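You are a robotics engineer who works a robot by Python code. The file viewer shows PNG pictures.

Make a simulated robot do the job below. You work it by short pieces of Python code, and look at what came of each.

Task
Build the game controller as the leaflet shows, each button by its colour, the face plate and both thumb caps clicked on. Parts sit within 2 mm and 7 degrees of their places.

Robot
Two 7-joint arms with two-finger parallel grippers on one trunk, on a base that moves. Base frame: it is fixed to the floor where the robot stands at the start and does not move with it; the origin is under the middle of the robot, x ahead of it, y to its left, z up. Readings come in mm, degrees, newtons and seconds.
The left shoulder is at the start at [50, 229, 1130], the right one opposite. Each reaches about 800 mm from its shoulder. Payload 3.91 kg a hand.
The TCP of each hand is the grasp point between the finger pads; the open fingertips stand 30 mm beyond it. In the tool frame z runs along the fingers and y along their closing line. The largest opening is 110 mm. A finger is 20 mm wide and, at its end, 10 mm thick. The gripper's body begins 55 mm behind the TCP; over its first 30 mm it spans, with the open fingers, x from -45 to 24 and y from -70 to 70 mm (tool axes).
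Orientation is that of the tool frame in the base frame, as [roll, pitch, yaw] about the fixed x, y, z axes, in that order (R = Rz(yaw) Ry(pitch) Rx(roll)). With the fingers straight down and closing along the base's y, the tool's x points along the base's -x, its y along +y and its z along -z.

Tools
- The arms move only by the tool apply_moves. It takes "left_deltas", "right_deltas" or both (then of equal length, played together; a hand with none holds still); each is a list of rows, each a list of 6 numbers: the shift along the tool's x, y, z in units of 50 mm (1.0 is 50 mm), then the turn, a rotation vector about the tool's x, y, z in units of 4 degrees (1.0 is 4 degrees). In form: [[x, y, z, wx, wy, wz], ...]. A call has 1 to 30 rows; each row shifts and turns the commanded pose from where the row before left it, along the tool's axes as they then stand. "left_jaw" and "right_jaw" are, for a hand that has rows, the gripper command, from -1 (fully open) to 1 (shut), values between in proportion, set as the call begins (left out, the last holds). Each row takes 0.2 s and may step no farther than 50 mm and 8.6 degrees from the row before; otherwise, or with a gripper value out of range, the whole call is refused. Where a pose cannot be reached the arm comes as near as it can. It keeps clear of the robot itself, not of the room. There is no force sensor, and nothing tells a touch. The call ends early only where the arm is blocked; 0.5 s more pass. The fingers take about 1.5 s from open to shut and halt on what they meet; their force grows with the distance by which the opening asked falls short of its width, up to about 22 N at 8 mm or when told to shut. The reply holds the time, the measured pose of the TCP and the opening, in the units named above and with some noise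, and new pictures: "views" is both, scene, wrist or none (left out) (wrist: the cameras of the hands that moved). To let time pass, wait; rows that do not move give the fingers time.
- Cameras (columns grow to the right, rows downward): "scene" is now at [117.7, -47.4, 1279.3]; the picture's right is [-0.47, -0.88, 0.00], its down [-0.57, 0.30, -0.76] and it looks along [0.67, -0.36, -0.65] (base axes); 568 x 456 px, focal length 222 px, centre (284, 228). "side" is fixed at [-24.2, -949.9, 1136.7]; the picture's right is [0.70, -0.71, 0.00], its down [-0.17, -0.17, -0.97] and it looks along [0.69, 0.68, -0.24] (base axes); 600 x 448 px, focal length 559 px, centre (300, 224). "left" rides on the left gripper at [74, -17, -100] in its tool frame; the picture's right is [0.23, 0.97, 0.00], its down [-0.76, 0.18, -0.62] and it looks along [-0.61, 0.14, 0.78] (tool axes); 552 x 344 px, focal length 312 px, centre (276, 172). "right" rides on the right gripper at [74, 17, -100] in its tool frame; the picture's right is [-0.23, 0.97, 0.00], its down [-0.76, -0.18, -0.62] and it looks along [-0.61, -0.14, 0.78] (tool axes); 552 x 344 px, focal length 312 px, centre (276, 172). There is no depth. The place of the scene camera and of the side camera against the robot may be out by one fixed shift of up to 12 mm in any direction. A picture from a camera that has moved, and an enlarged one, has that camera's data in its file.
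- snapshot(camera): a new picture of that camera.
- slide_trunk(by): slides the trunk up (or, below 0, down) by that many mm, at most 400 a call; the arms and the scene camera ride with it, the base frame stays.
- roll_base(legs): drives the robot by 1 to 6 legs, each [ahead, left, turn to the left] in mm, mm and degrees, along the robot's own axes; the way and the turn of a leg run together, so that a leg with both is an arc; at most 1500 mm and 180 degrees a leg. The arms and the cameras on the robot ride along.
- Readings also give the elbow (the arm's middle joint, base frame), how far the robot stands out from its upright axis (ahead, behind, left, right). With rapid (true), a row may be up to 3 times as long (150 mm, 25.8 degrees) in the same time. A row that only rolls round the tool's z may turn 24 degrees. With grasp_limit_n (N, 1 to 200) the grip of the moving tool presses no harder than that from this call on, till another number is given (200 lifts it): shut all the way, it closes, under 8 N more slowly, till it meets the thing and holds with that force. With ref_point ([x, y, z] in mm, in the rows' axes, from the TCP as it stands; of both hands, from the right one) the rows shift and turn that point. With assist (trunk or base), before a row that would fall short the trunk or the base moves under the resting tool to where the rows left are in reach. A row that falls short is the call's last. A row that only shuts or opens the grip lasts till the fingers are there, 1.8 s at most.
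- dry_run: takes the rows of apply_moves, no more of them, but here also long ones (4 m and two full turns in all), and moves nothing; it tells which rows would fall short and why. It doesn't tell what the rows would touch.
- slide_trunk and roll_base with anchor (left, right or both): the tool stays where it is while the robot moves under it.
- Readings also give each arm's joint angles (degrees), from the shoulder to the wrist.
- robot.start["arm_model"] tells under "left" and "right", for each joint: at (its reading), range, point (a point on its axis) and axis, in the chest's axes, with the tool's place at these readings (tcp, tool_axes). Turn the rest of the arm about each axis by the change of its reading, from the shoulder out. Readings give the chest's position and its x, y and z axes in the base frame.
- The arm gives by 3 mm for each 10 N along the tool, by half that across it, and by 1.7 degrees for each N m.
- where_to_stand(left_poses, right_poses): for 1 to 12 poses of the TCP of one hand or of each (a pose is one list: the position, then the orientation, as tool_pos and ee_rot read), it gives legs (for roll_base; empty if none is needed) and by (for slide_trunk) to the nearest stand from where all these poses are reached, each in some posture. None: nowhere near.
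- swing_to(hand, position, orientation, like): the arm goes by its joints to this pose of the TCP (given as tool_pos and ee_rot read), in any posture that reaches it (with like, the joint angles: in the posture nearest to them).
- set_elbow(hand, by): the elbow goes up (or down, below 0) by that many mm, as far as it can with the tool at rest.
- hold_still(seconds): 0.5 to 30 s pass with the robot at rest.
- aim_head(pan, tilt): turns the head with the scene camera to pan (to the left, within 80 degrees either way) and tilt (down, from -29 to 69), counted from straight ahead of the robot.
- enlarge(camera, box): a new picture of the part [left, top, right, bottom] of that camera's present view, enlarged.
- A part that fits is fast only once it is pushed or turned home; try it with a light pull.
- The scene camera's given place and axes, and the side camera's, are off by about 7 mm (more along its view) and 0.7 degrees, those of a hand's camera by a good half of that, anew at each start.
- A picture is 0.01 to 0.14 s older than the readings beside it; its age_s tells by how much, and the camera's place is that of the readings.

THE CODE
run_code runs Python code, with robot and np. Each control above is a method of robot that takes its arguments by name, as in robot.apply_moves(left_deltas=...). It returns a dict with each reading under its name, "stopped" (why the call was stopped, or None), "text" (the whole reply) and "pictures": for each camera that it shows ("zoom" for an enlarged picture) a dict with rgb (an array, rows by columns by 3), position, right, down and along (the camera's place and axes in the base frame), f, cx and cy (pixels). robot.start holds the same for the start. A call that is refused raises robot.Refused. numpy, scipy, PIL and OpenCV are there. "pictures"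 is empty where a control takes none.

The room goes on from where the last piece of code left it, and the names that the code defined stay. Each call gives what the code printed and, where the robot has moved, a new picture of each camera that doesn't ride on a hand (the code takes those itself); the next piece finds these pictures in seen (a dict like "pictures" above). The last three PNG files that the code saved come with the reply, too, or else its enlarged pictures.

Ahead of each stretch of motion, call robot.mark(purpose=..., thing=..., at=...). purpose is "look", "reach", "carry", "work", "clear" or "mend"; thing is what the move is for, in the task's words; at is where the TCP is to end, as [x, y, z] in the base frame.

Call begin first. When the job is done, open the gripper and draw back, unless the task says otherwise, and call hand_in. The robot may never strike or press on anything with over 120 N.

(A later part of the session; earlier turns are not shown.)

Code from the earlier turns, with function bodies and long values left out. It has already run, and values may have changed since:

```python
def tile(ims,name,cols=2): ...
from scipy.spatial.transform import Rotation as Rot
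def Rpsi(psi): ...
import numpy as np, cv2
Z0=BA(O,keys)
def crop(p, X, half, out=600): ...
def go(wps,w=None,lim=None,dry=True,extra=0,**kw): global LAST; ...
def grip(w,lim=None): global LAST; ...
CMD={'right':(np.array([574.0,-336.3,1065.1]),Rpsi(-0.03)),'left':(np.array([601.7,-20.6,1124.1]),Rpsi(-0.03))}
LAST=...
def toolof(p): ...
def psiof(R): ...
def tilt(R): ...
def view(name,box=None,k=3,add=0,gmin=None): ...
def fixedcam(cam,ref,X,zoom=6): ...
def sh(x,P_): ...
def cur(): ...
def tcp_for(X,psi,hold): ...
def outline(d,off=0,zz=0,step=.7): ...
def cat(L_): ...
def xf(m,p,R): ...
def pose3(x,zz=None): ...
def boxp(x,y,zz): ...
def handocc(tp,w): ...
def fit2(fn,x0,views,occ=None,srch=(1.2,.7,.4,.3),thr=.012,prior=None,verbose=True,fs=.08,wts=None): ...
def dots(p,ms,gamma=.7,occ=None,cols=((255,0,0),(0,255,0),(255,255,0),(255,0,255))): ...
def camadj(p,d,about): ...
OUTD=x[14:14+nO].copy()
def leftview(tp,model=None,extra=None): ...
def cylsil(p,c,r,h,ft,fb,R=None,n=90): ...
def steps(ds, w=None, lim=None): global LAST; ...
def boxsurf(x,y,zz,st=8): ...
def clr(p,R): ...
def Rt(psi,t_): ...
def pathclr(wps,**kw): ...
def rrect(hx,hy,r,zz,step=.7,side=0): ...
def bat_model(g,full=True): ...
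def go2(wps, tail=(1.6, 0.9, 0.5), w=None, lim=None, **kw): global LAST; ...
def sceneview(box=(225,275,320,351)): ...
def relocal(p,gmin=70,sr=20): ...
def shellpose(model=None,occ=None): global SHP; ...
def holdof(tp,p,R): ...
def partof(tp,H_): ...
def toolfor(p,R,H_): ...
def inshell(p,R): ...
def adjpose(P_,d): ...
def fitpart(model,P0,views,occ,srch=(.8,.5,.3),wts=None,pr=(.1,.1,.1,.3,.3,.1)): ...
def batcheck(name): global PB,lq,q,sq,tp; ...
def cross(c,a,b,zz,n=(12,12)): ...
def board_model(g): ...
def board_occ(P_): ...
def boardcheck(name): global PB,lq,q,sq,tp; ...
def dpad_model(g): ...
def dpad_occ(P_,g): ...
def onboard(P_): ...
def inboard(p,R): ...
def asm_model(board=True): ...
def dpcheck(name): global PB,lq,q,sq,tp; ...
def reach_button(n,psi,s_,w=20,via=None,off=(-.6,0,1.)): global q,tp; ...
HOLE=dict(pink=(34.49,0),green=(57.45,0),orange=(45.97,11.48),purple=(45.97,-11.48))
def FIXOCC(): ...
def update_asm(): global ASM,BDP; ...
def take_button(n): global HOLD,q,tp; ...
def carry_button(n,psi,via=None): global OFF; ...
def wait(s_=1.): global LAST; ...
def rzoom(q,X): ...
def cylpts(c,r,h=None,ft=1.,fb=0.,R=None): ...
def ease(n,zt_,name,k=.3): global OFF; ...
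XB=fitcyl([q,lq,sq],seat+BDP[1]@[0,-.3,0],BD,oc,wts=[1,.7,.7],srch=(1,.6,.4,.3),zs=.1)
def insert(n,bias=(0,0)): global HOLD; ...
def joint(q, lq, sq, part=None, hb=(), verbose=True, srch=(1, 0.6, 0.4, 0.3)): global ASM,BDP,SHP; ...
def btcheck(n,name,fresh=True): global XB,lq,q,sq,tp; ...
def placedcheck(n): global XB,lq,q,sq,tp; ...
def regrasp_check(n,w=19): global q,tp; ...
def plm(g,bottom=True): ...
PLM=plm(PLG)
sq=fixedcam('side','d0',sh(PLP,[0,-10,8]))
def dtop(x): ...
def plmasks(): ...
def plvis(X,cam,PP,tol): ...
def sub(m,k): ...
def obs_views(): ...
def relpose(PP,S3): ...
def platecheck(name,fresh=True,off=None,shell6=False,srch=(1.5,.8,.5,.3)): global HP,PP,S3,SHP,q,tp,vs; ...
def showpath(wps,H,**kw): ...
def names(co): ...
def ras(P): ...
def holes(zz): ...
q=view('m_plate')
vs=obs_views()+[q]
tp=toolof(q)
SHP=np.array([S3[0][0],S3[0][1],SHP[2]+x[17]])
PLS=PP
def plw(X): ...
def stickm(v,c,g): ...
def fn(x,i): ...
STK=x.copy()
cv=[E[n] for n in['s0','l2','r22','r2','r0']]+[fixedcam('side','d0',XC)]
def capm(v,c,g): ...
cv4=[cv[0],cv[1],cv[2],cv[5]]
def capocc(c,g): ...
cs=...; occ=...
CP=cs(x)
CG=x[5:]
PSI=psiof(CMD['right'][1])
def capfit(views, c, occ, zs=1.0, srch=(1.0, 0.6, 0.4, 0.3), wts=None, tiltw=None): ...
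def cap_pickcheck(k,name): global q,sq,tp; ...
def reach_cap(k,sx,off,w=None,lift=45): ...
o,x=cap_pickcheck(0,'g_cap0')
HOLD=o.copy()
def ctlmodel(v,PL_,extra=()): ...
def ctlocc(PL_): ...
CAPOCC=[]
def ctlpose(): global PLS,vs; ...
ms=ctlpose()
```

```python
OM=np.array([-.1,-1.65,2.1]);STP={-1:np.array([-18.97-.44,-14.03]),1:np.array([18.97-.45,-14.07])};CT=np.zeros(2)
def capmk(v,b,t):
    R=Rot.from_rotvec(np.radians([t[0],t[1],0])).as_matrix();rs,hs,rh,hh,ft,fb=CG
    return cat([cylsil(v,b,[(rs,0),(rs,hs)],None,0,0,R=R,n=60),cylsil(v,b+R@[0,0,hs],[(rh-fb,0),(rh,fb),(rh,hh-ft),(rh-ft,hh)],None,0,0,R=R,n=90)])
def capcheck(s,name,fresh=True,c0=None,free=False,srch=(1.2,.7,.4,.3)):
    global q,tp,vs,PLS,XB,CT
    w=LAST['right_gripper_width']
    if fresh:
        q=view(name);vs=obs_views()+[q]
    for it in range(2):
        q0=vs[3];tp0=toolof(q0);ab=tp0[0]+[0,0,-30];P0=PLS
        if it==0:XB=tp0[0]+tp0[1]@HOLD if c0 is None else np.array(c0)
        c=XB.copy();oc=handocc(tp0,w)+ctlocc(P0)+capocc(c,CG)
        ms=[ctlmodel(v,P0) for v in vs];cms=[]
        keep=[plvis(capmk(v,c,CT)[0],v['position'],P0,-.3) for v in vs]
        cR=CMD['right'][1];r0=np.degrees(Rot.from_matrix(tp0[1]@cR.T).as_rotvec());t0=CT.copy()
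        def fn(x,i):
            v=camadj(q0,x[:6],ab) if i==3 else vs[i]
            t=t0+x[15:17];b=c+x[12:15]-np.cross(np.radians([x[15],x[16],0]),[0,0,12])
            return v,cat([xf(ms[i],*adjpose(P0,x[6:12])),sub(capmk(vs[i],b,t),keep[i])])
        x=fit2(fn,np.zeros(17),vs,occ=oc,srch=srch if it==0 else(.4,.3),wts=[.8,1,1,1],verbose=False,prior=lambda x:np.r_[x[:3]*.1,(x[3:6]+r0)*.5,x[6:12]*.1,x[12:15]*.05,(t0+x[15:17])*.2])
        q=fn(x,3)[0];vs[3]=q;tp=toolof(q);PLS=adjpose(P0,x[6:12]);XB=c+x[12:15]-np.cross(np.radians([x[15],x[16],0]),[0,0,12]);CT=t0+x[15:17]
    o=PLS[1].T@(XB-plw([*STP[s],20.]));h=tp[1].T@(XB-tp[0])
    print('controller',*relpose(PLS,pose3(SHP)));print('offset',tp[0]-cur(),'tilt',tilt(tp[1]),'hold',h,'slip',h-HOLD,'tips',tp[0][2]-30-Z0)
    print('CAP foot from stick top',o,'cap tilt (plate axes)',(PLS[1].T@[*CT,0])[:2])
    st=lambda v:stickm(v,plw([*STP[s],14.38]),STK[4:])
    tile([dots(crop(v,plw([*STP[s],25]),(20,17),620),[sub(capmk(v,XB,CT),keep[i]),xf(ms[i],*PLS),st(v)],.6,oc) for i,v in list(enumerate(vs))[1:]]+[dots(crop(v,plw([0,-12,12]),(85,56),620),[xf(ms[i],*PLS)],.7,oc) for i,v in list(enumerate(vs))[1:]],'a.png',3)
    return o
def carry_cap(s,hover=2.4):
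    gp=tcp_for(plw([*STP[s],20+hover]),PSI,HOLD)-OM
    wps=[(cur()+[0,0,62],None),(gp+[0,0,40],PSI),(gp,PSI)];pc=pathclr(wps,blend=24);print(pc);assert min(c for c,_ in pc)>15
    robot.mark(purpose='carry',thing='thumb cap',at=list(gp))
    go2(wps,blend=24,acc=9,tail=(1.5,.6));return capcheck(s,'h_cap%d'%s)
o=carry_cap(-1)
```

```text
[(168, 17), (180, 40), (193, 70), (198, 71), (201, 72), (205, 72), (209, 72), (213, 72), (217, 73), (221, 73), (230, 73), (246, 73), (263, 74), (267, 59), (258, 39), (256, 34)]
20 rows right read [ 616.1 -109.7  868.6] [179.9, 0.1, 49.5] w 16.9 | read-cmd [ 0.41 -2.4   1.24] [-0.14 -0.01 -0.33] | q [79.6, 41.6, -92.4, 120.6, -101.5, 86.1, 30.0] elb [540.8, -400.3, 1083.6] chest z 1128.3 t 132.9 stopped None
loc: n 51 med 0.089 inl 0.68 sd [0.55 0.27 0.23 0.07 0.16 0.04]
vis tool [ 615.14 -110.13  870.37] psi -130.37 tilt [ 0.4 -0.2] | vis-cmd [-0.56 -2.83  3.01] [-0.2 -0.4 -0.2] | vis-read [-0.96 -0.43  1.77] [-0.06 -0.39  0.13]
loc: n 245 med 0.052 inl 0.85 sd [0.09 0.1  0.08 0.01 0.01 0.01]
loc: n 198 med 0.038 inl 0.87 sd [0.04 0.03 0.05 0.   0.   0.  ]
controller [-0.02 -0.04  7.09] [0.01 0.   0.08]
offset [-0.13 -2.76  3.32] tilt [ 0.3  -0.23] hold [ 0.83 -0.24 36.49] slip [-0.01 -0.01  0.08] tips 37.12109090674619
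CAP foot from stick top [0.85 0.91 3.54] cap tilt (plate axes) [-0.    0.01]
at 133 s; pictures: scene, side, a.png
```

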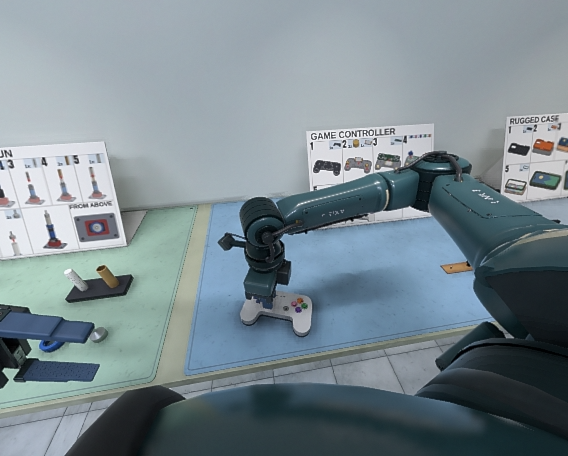

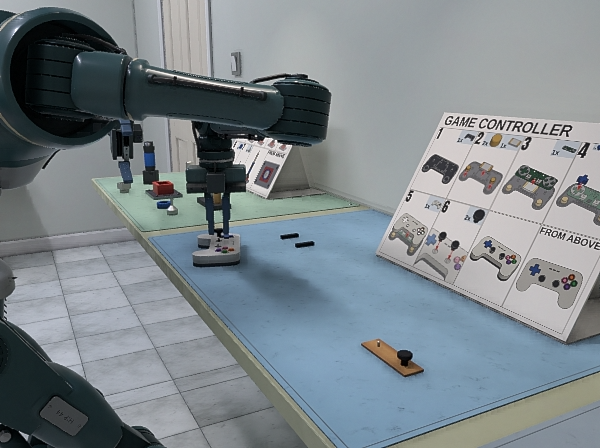

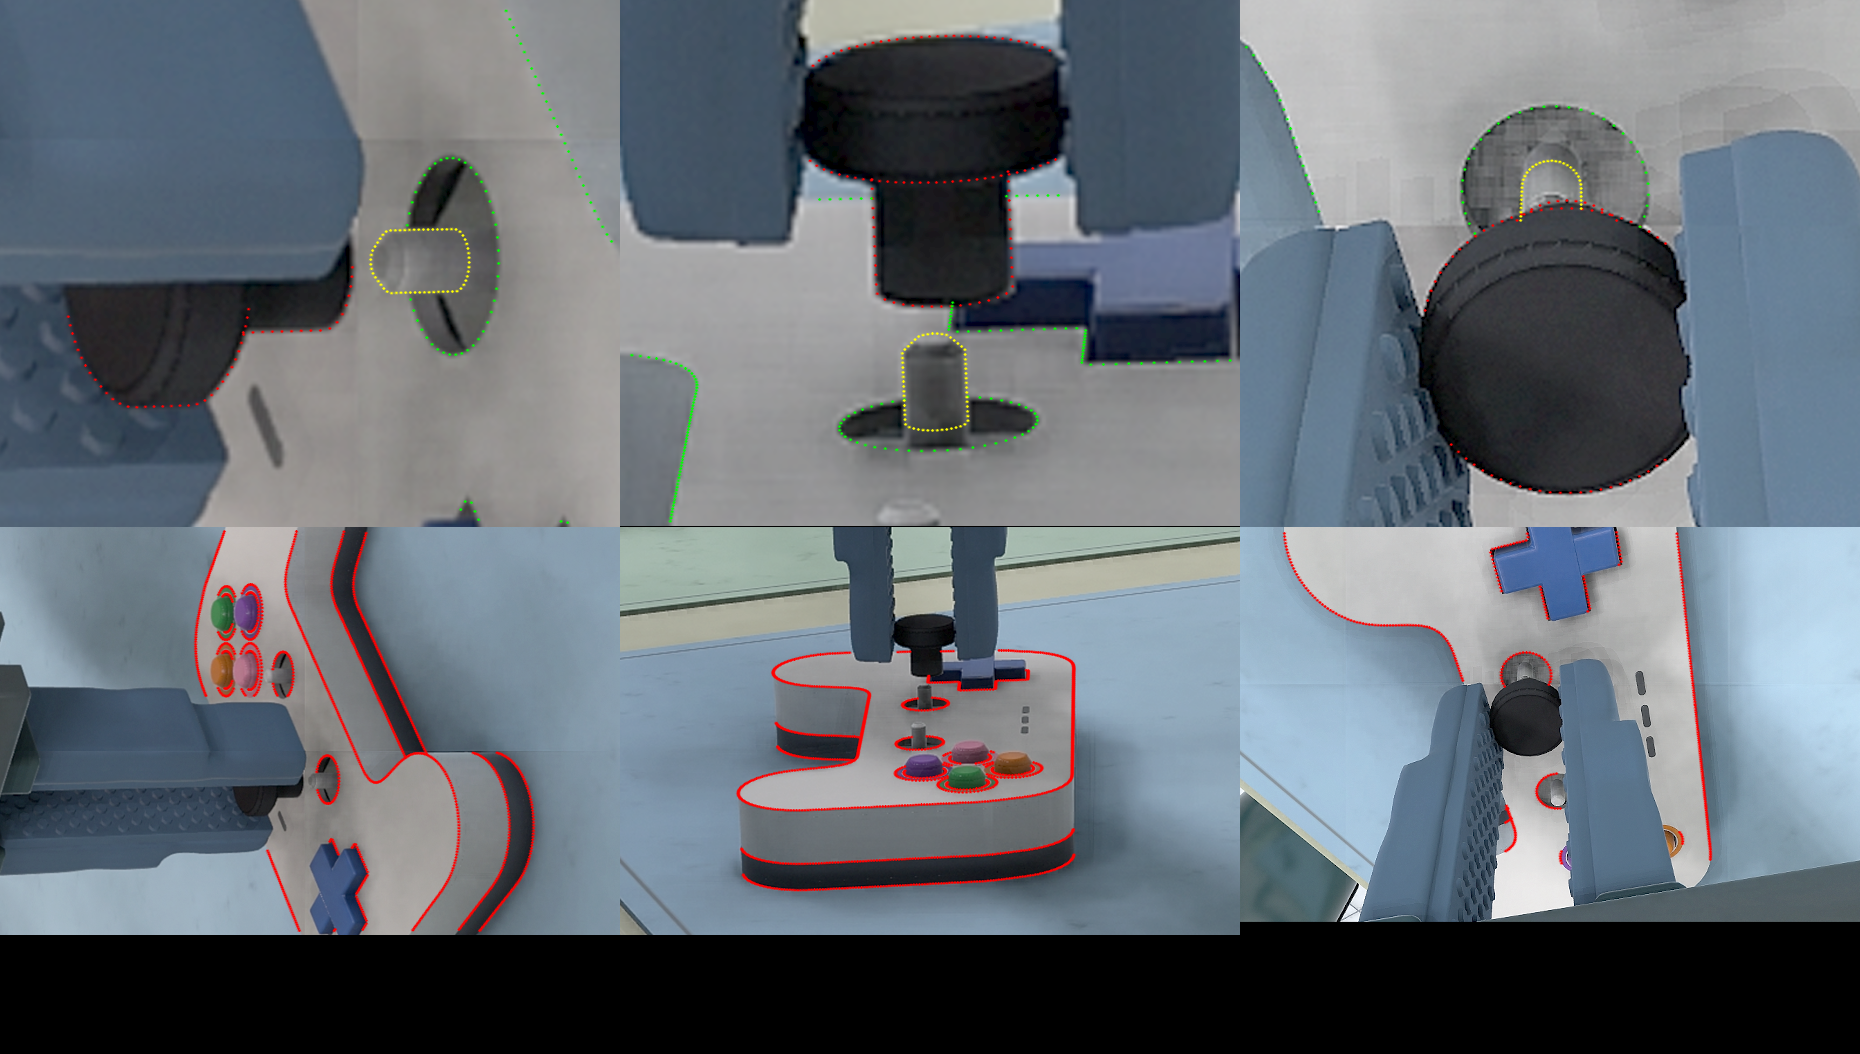

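```python
d=PLS[1]@[-.5,-.6,0]
steps([(d[0],d[1],-.8),(0,0,-1.2),(0,0,-1.),(0,0,-.8),(0,0,-.7)]);o=capcheck(-1,'i_capL')
```

```text
right read [ 616.4 -109.4  863.6] [179.9, 0.0, 49.5] w 16.9 | read-cmd [ 0.84 -2.87  0.74] [-0.06 -0.08 -0.33] | q [79.1, 41.4, -92.7, 120.4, -102.2, 85.7, 30.0] elb [541.9, -398.4, 1081.5] chest z 1128.4 t 134.2 stopped None
loc: n 58 med 0.067 inl 0.70 sd [0.36 0.17 0.15 0.05 0.1  0.03]
vis tool [ 615.41 -109.59  866.15] psi -130.39 tilt [ 0.34 -0.18] | vis-cmd [-0.15 -3.06  3.29] [-0.18 -0.34 -0.22] | vis-read [-0.99 -0.19  2.55] [-0.11 -0.26  0.11]
loc: n 240 med 0.049 inl 0.89 sd [0.09 0.09 0.07 0.01 0.01 0.  ]
loc: n 201 med 0.040 inl 0.87 sd [0.05 0.03 0.06 0.   0.   0.  ]
controller [-0.02 -0.04  7.09] [0.   0.01 0.09]
offset [ 0.07 -2.99  3.57] tilt [ 0.37 -0.23] hold [ 0.77 -0.2  36.47] slip [-0.06  0.03  0.06] tips 32.87193240743875
CAP foot from stick top [ 0.42  0.69 -0.69] cap tilt (plate axes) [ 0.1 -0.1]
at 134 s; pictures: scene, side, a.png
```

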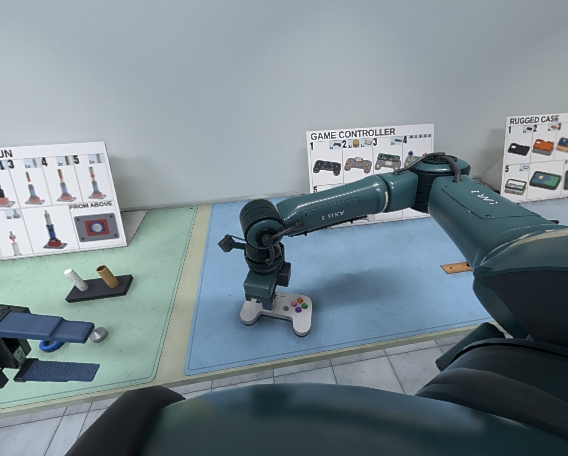

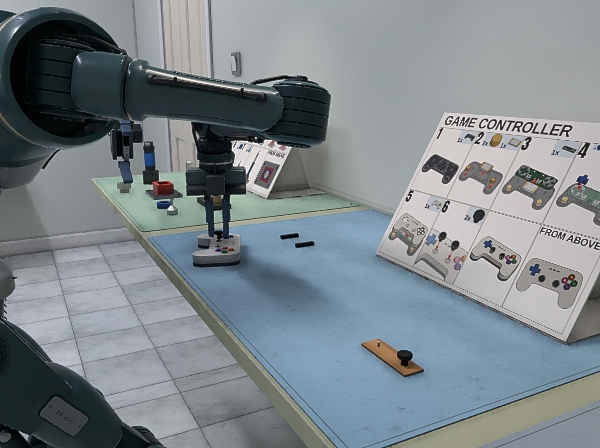

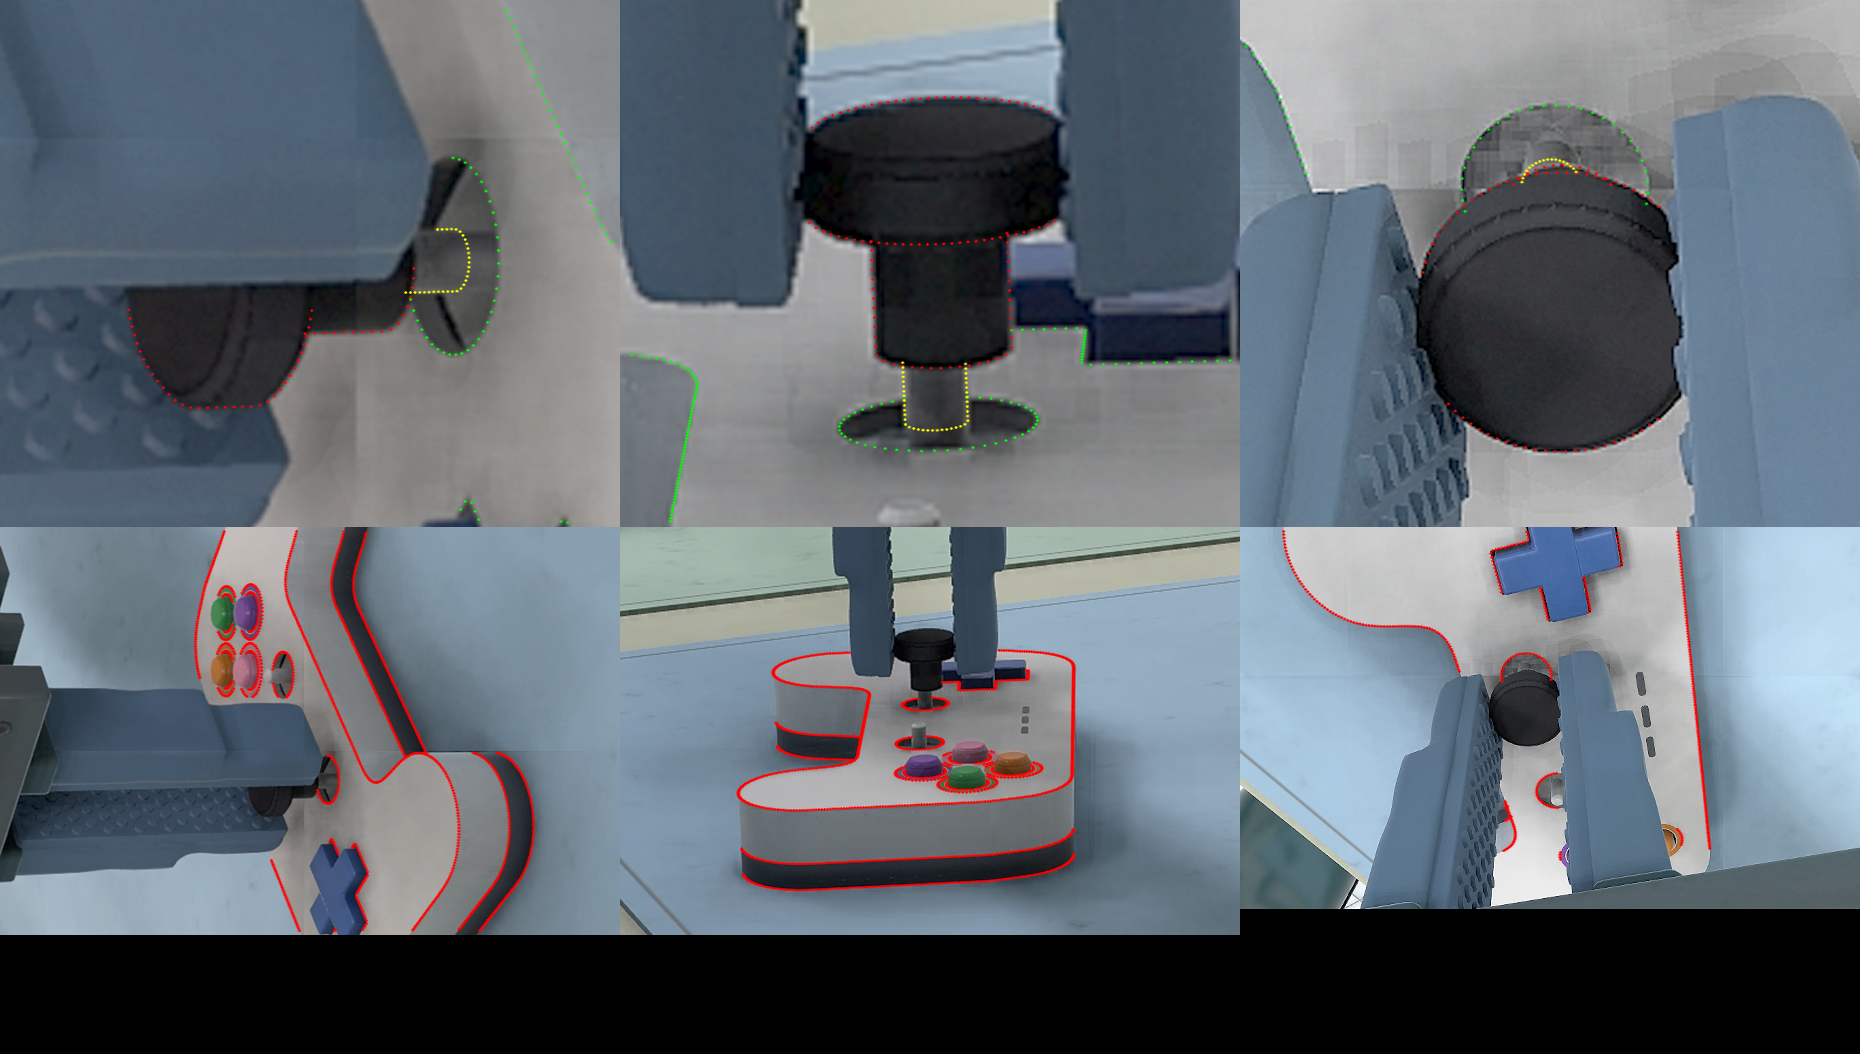

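```python
d=PLS[1]@[-.33,-.55,0]
steps([(d[0],d[1],-.2),(0,0,-1.),(0,0,-1.2),(0,0,-1.2)]);o=capcheck(-1,'j_capL')
```

```text
right read [ 615.1 -107.9  859.3] [179.8, 0.2, 49.5] w 16.9 | read-cmd [-0.25 -1.97  0.04] [-0.28 -0.02 -0.33] | q [78.6, 41.0, -93.1, 120.1, -102.8, 85.5, 30.3] elb [544.0, -396.8, 1081.0] chest z 1128.3 t 135.4 stopped None
loc: n 49 med 0.083 inl 0.76 sd [0.47 0.3  0.21 0.08 0.14 0.04]
vis tool [ 614.97 -108.35  861.22] psi -130.46 tilt [ 0.22 -0.3 ] | vis-cmd [-0.37 -2.43  1.96] [-0.29 -0.22 -0.28] | vis-read [-0.13 -0.45  1.92] [-0.01 -0.2   0.04]
loc: n 245 med 0.050 inl 0.86 sd [0.08 0.09 0.08 0.01 0.01 0.  ]
loc: n 197 med 0.037 inl 0.88 sd [0.04 0.03 0.05 0.   0.   0.  ]
controller [-0.04 -0.04  7.09] [0.02 0.01 0.09]
offset [-0.28 -2.34  2.19] tilt [ 0.28 -0.35] hold [ 0.89 -0.25 36.52] slip [ 0.05 -0.02  0.11] tips 27.885166656544357
CAP foot from stick top [-0.19 -0.59 -5.73] cap tilt (plate axes) [0.09 0.17]
at 135 s; pictures: scene, side, a.png
```

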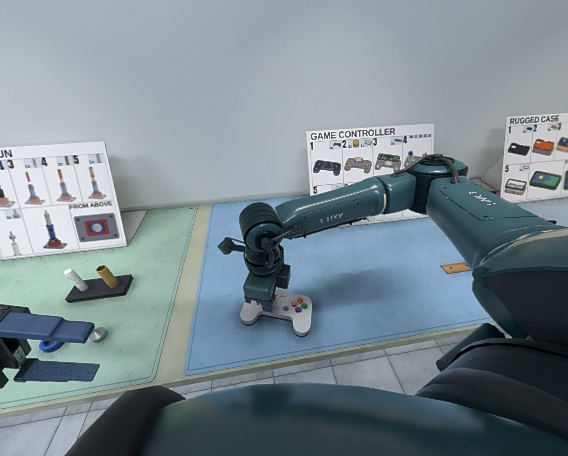

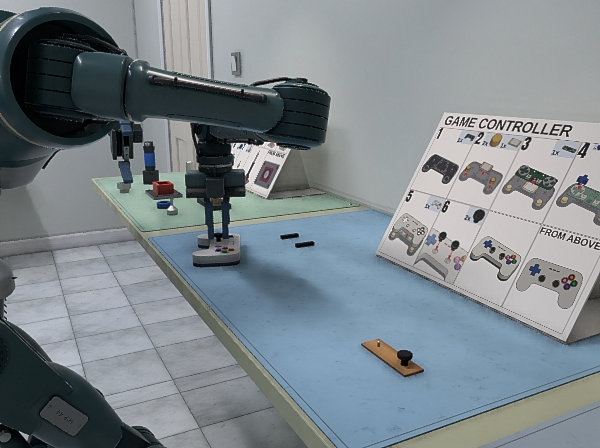

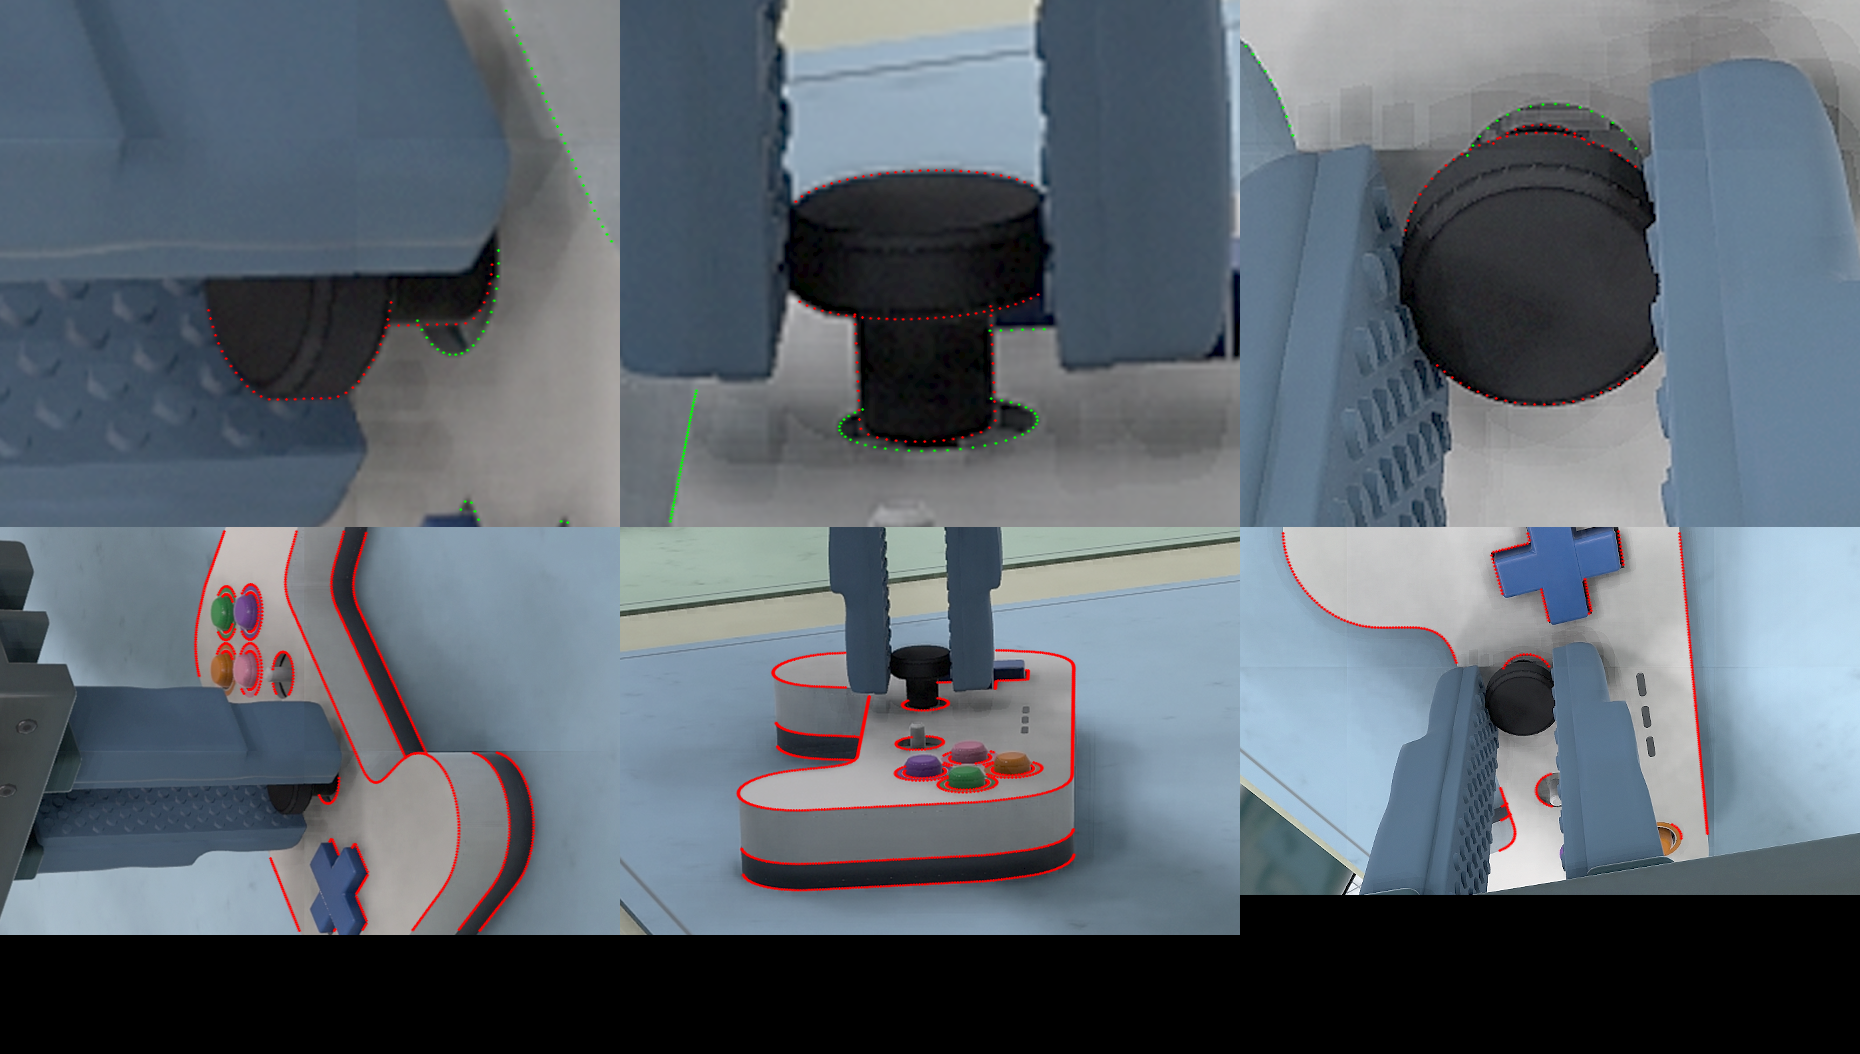

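```python
robot.mark(purpose='work',thing='left thumb cap (press home)',at=list(cur()+[0,0,-7]))
d=PLS[1]@[.1,.35,0];zf=XB[2]
steps([(d[0],d[1],-1.),(0,0,-1.5),(0,0,-1.5),(0,0,-1.5),(0,0,-1.5)]);o=capcheck(-1,'k_capL')
```

```text
right read [ 615.3 -109.   856.1] [179.8, 0.1, 49.5] w 16.9 | read-cmd [-0.25 -2.77  3.84] [-0.21 -0.09 -0.33] | q [78.2, 41.1, -93.2, 119.9, -103.3, 85.1, 30.0] elb [541.4, -398.3, 1077.0] chest z 1129.0 t 136.7 stopped None
loc: n 18 med 0.061 inl 0.83 sd [0.98 0.76 0.92 0.19 0.36 0.14]
vis tool [ 615.84 -108.6   858.55] psi -130.36 tilt [ 0.17 -0.29] | vis-cmd [ 0.29 -2.37  6.3 ] [-0.29 -0.17 -0.18] | vis-read [0.54 0.4  2.45] [-0.08 -0.08  0.14]
loc: n 231 med 0.054 inl 0.86 sd [0.1  0.11 0.08 0.01 0.01 0.01]
loc: n 200 med 0.040 inl 0.86 sd [0.05 0.03 0.06 0.   0.   0.  ]
controller [-0.05 -0.04  7.06] [-0.03 -0.01  0.09]
offset [-0.08 -2.43  6.59] tilt [ 0.44 -0.34] hold [ 0.75 -0.27 36.43] slip [-0.09 -0.04  0.02] tips 25.29217355473986
CAP foot from stick top [-0.06  0.02 -8.2 ] cap tilt (plate axes) [ 0.14 -0.53]
at 137 s; pictures: scene, side, a.png
```

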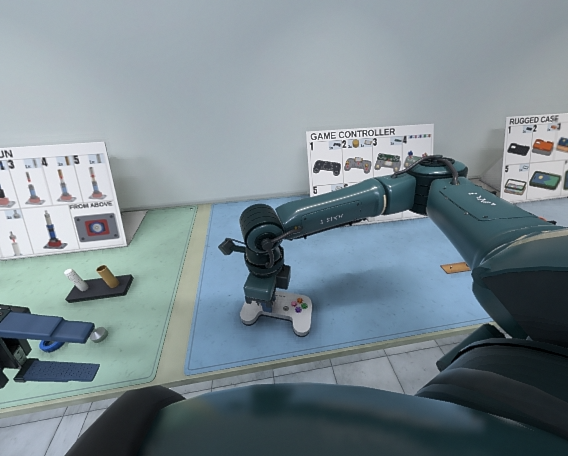

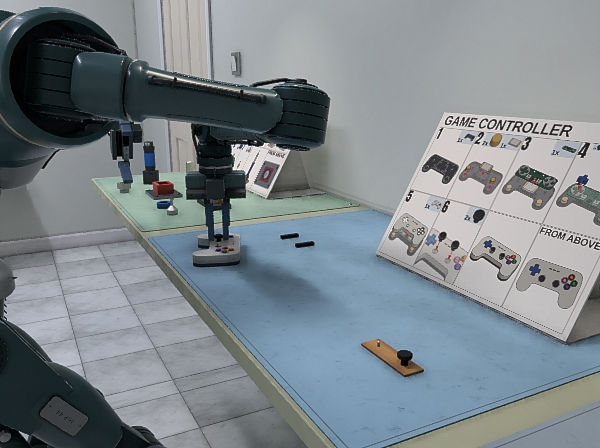

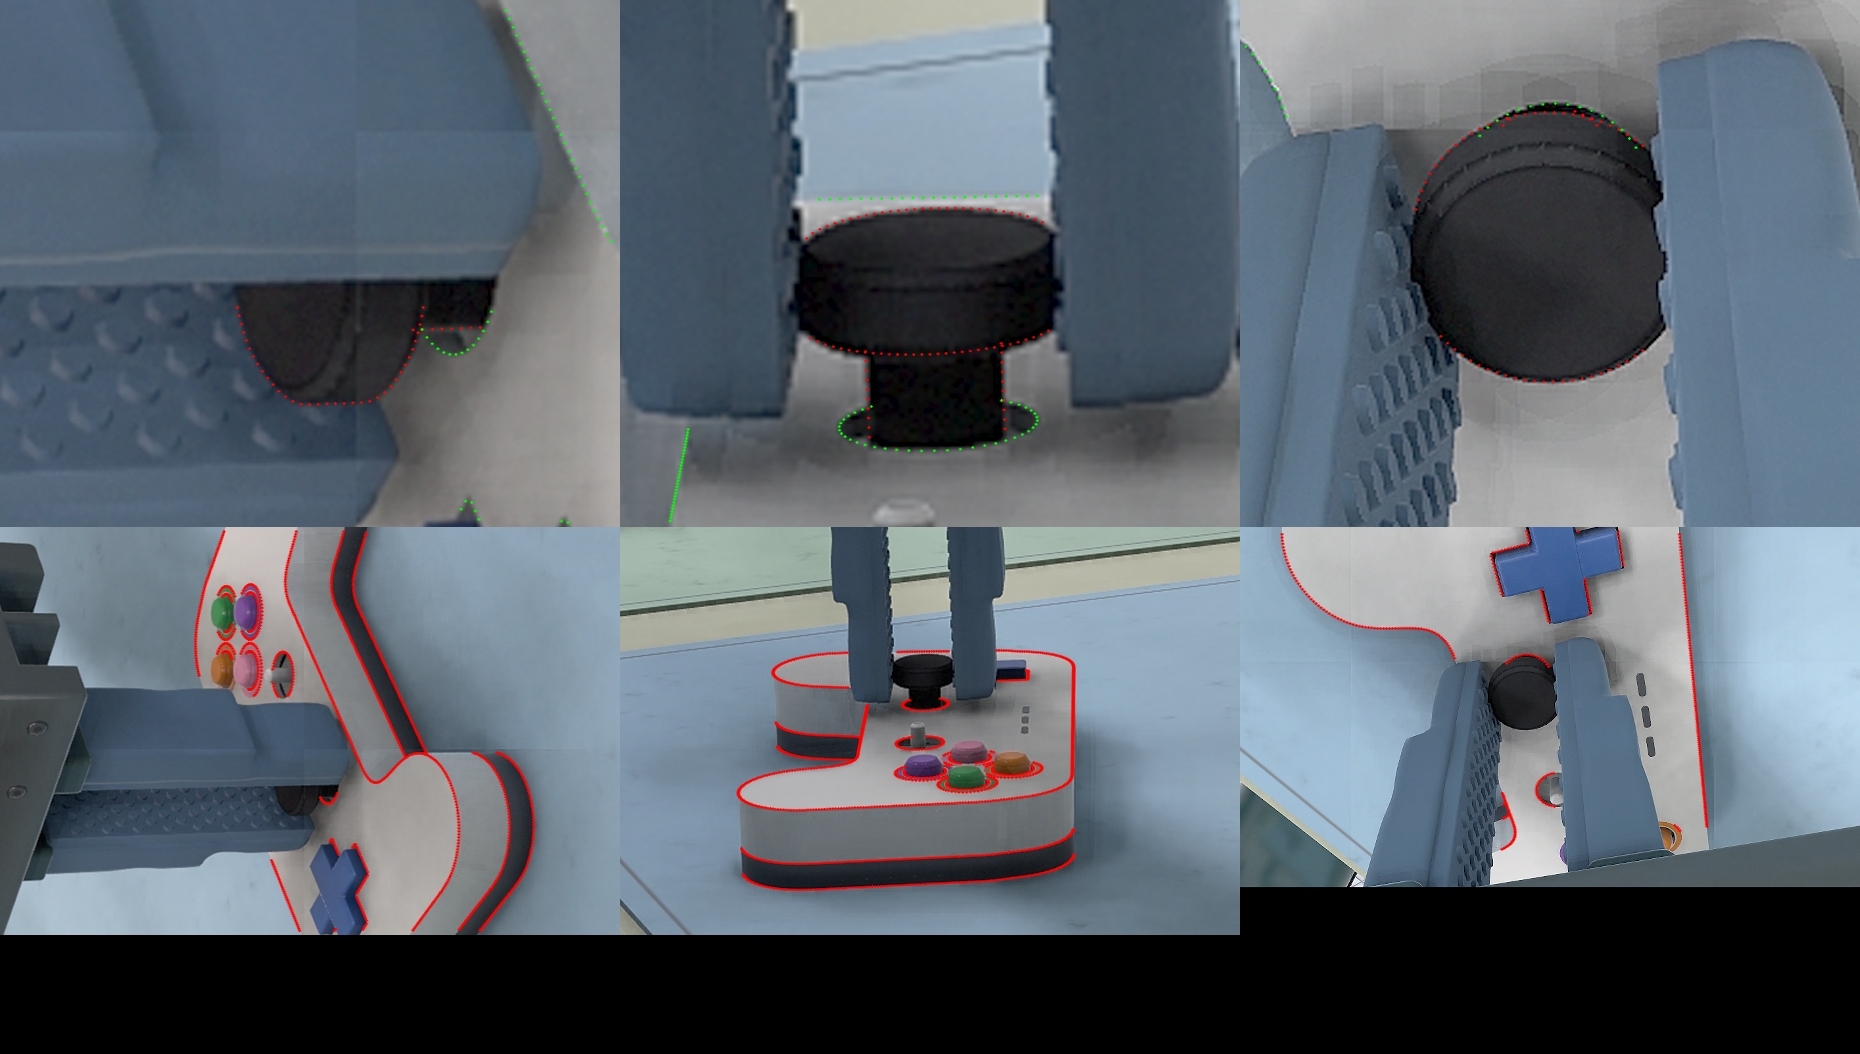

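```python
robot.mark(purpose='work',thing='left thumb cap (light pull to check the click)',at=list(cur()+[0,0,6.6]))
PLS0=PLS
steps([(0,0,2.3),(0,0,2.),(0,0,1.4),(0,0,.9)])
q=view('l_capL');vs=obs_views()+[q];tp=toolof(q);print('cap by hand',PLS[1].T@(tp[0]+tp[1]@HOLD-plw([*STP[-1],20.])))
tile([dots(crop(v,plw([0,-12,10]),(85,56),930),[xf(ctlmodel(v,PLS),*PLS)],.7,handocc(tp,17)) for v in vs],'a.png',2)
```

```text
right read [ 616.8 -107.4  858.2] [179.9, 0.1, 49.5] w 16.9 | read-cmd [ 1.25 -1.17 -0.66] [-0.14 -0.01 -0.33] | q [78.4, 40.9, -93.0, 119.9, -103.0, 85.3, 30.1] elb [545.2, -396.0, 1076.5] chest z 1127.9 t 137.7 stopped None
loc: n 47 med 0.058 inl 0.78 sd [0.24 0.13 0.11 0.03 0.07 0.02]
vis tool [ 616.05 -107.5   860.4 ] psi -130.43 tilt [ 0.25 -0.18] | vis-cmd [ 0.5  -1.27  1.54] [-0.18 -0.25 -0.25] | vis-read [-0.75 -0.1   2.2 ] [-0.04 -0.24  0.07]
loc: n 243 med 0.057 inl 0.82 sd [0.11 0.11 0.09 0.01 0.01 0.01]
loc: n 197 med 0.033 inl 0.86 sd [0.04 0.02 0.04 0.   0.   0.  ]
cap by hand [-1.4  -0.41 -6.64]
at 138 s; pictures: scene, side, a.png
```

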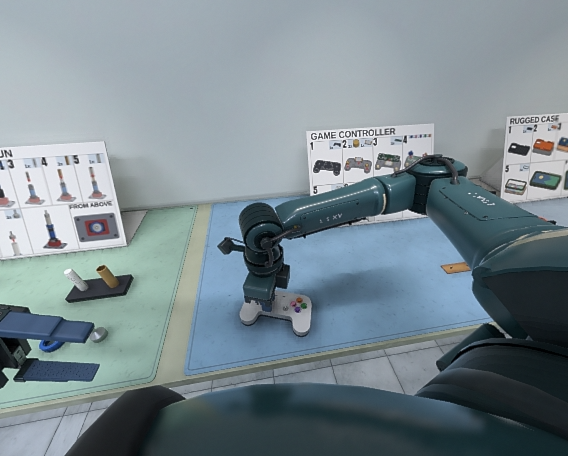

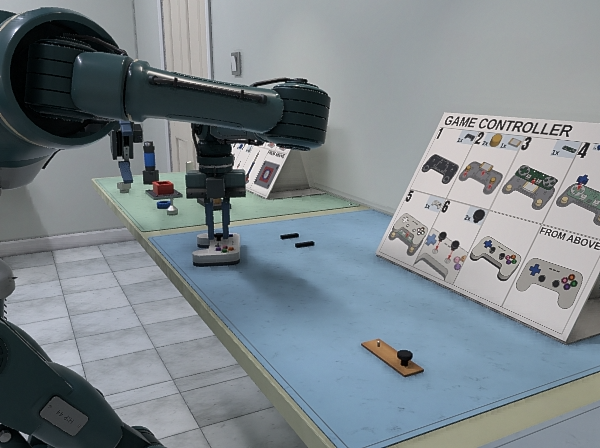

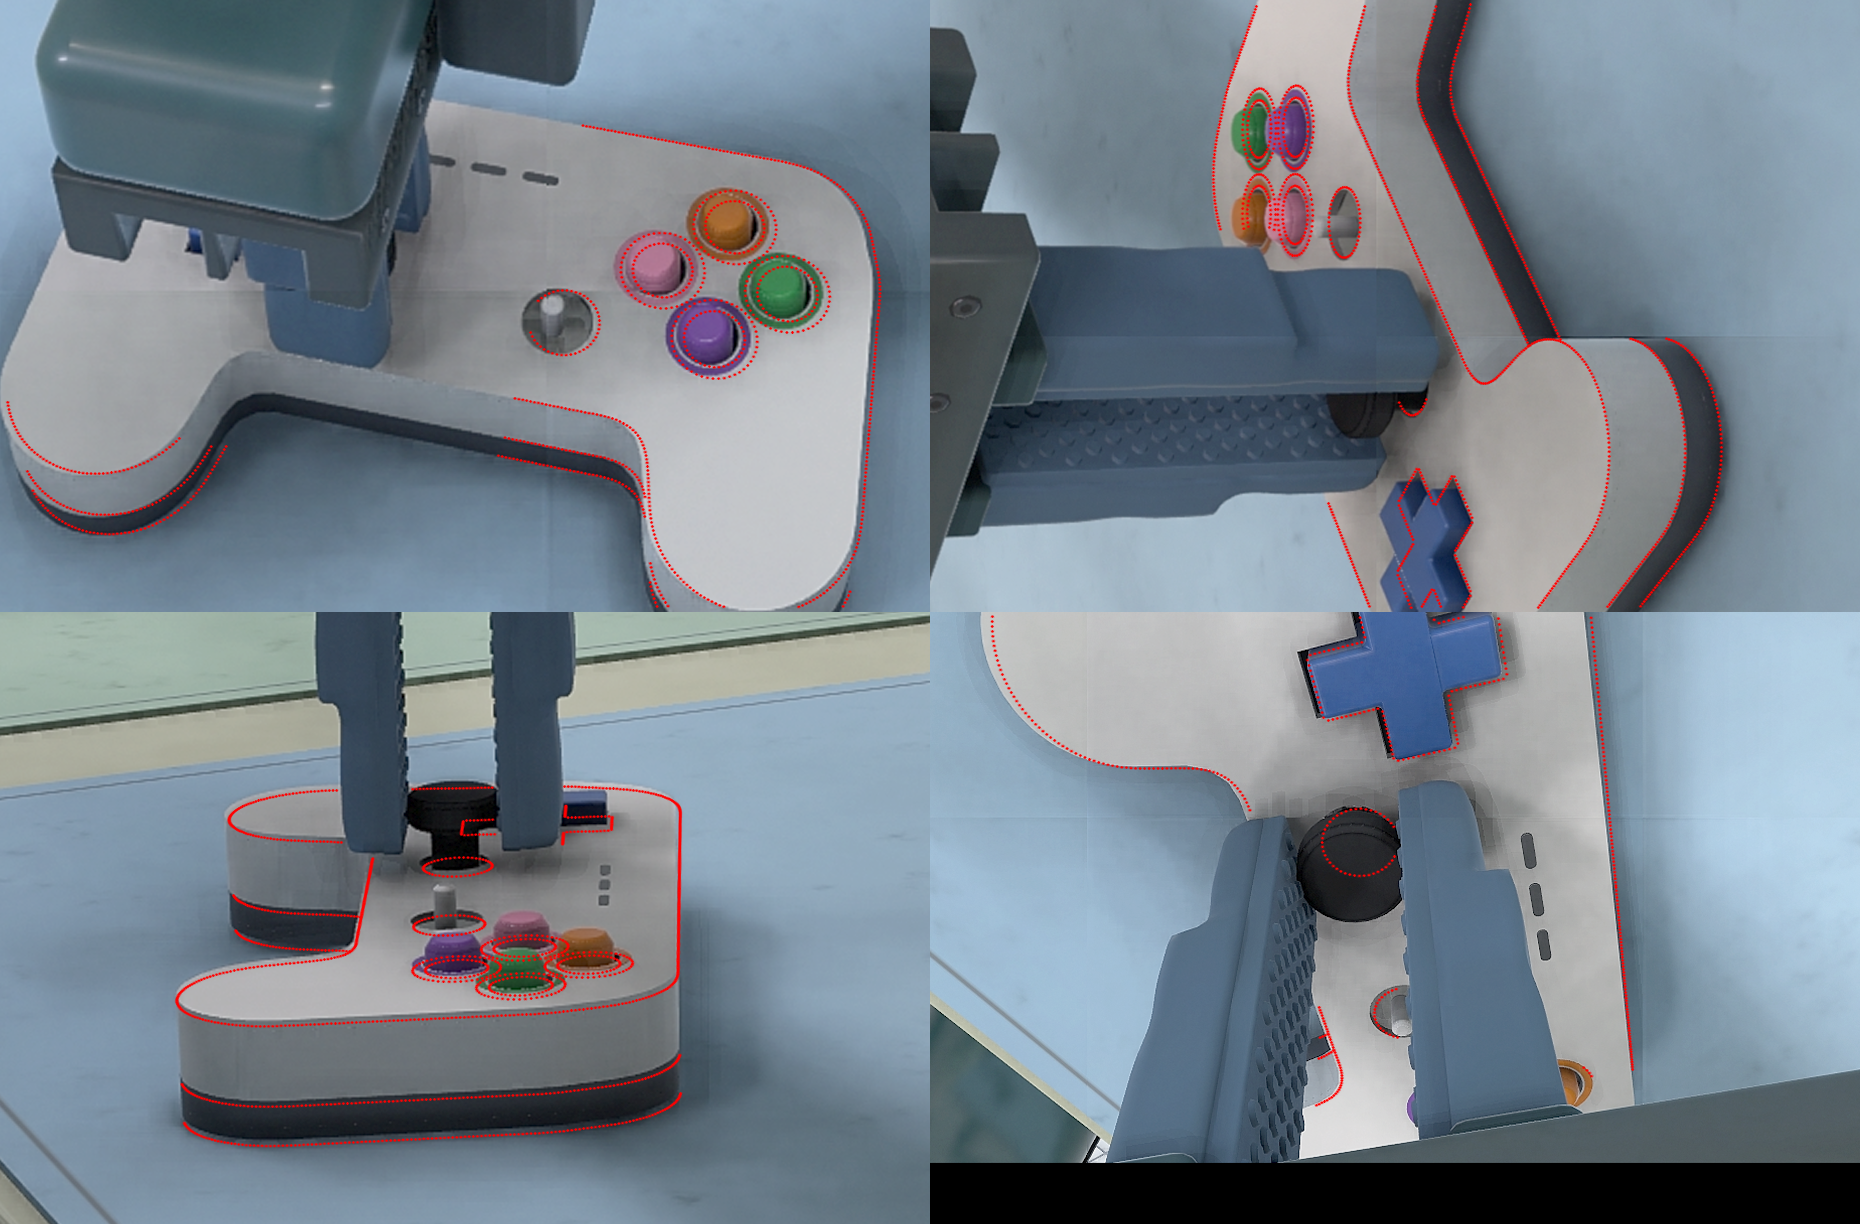

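```python
PLS=adjpose(PLS,np.r_[PLS[1]@[-.9,-.4,.7],0,0,0])
o=capcheck(-1,'l_capL',fresh=False)
def stickfit(s,views,occ,z0=0):
    def fn(x,i):return views[i],stickm(views[i],plw([STP[s][0]+x[0],STP[s][1]+x[1],14.38]),[STK[4],STK[5]+x[2],STK[6],STK[7]])
    return fit2(fn,np.array([0,0,z0]),views,occ=occ+[cylpts(plw([*STP[s],12.]),2.6,3,0,0)],srch=(.8,.5,.3))
print('right stick',stickfit(1,vs,handocc(tp,17),.7))
```

```text
controller [-1.28 -0.57  7.81] [-0.03  0.02  0.47]
offset [ 0.59 -1.26  1.75] tilt [ 0.37 -0.25] hold [ 0.78 -0.25 36.45] slip [-0.05 -0.02  0.04] tips 27.047447036041376
CAP foot from stick top [-0.3   0.39 -7.24] cap tilt (plate axes) [ 0.05 -0.3 ]
fit2 [-0.3  -0.14  0.9 ] sd [0.03 0.02 0.05] [(56, 0.131, 0.54), (54, 0.047, 0.81), (51, 0.214, 0.47), (28, 0.047, 0.86)]
right stick [-0.3  -0.14  0.9 ]
at 138 s; pictures: a.png
```

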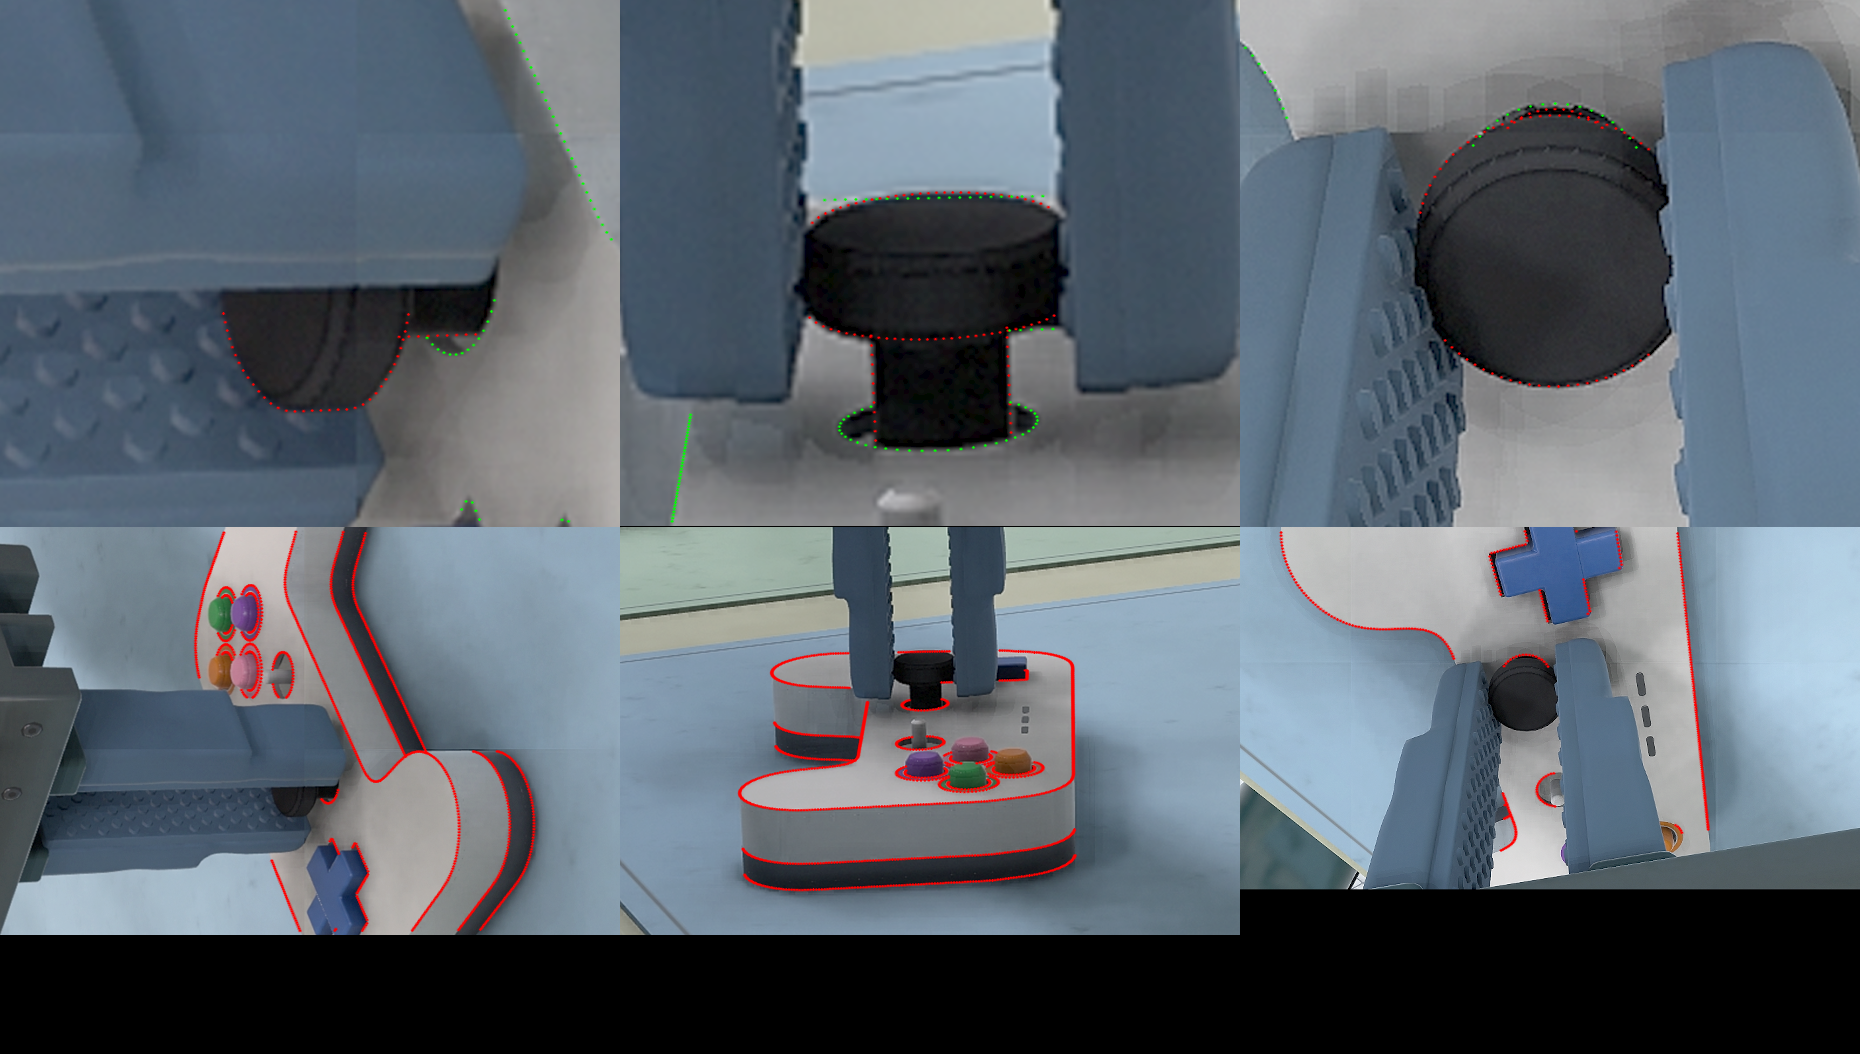

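```python
robot.mark(purpose='carry',thing='game controller (set back down)',at=list(cur()+[0,0,-2.7]))
steps([(0,0,-1.),(0,0,-1.),(0,0,-.7)])
robot.mark(purpose='clear',thing='left thumb cap',at=list(cur()+[0,0,30]))
grip(31)
PLS=adjpose(PLS,np.r_[0,0,-.72,0,0,0])
o=capcheck(-1,'m_capL',c0=plw([STP[-1][0]-.2,STP[-1][1]+.2,11.8]))
print('right stick',stickfit(1,vs,handocc(tp,31),0))
```

```text
right read [ 615.6 -107.9  857.5] [179.9, 0.1, 49.5] w 16.9 | read-cmd [ 0.05 -1.67  1.34] [-0.14 -0.01 -0.33] | q [78.2, 41.1, -93.1, 119.9, -103.2, 85.2, 30.0] elb [540.3, -397.6, 1077.4] chest z 1128.0 t 138.5 stopped None
right read [ 615.6 -107.8  857.5] [179.9, 0.1, 49.5] w 32.0 | read-cmd [ 0.05 -1.57  1.34] [-0.14 -0.01 -0.33] | q [78.2, 41.1, -93.1, 119.9, -103.2, 85.2, 30.0] elb [540.3, -397.6, 1077.4] chest z 1127.9 t 139.3 stopped None
loc: n 43 med 0.059 inl 0.80 sd [0.26 0.19 0.13 0.05 0.08 0.02]
vis tool [ 615.8  -108.47  859.07] psi -130.48 tilt [ 0.18 -0.22] | vis-cmd [ 0.25 -2.24  2.91] [-0.22 -0.18 -0.3 ] | vis-read [ 0.2  -0.67  1.57] [-0.08 -0.17  0.02]
loc: n 241 med 0.048 inl 0.87 sd [0.08 0.09 0.07 0.01 0.01 0.  ]
loc: n 192 med 0.037 inl 0.87 sd [0.04 0.03 0.05 0.   0.   0.  ]
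controller [-0.25 -0.19  7.09] [0.01 0.01 0.44]
offset [ 0.2  -2.34  3.06] tilt [ 0.32 -0.23] hold [ 0.77 -0.29 36.74] slip [-0.07 -0.06  0.33] tips 25.66150716757022
CAP foot from stick top [-0.21  0.32 -8.17] cap tilt (plate axes) [-0.03 -0.17]
fit2 [-0.13 -0.16 -0.12] sd [0.03 0.02 0.04] [(58, 0.111, 0.67), (31, 0.099, 0.87), (51, 0.111, 0.57), (53, 0.028, 0.89)]
right stick [-0.13 -0.16 -0.12]
at 139 s; pictures: scene, side, a.png
```

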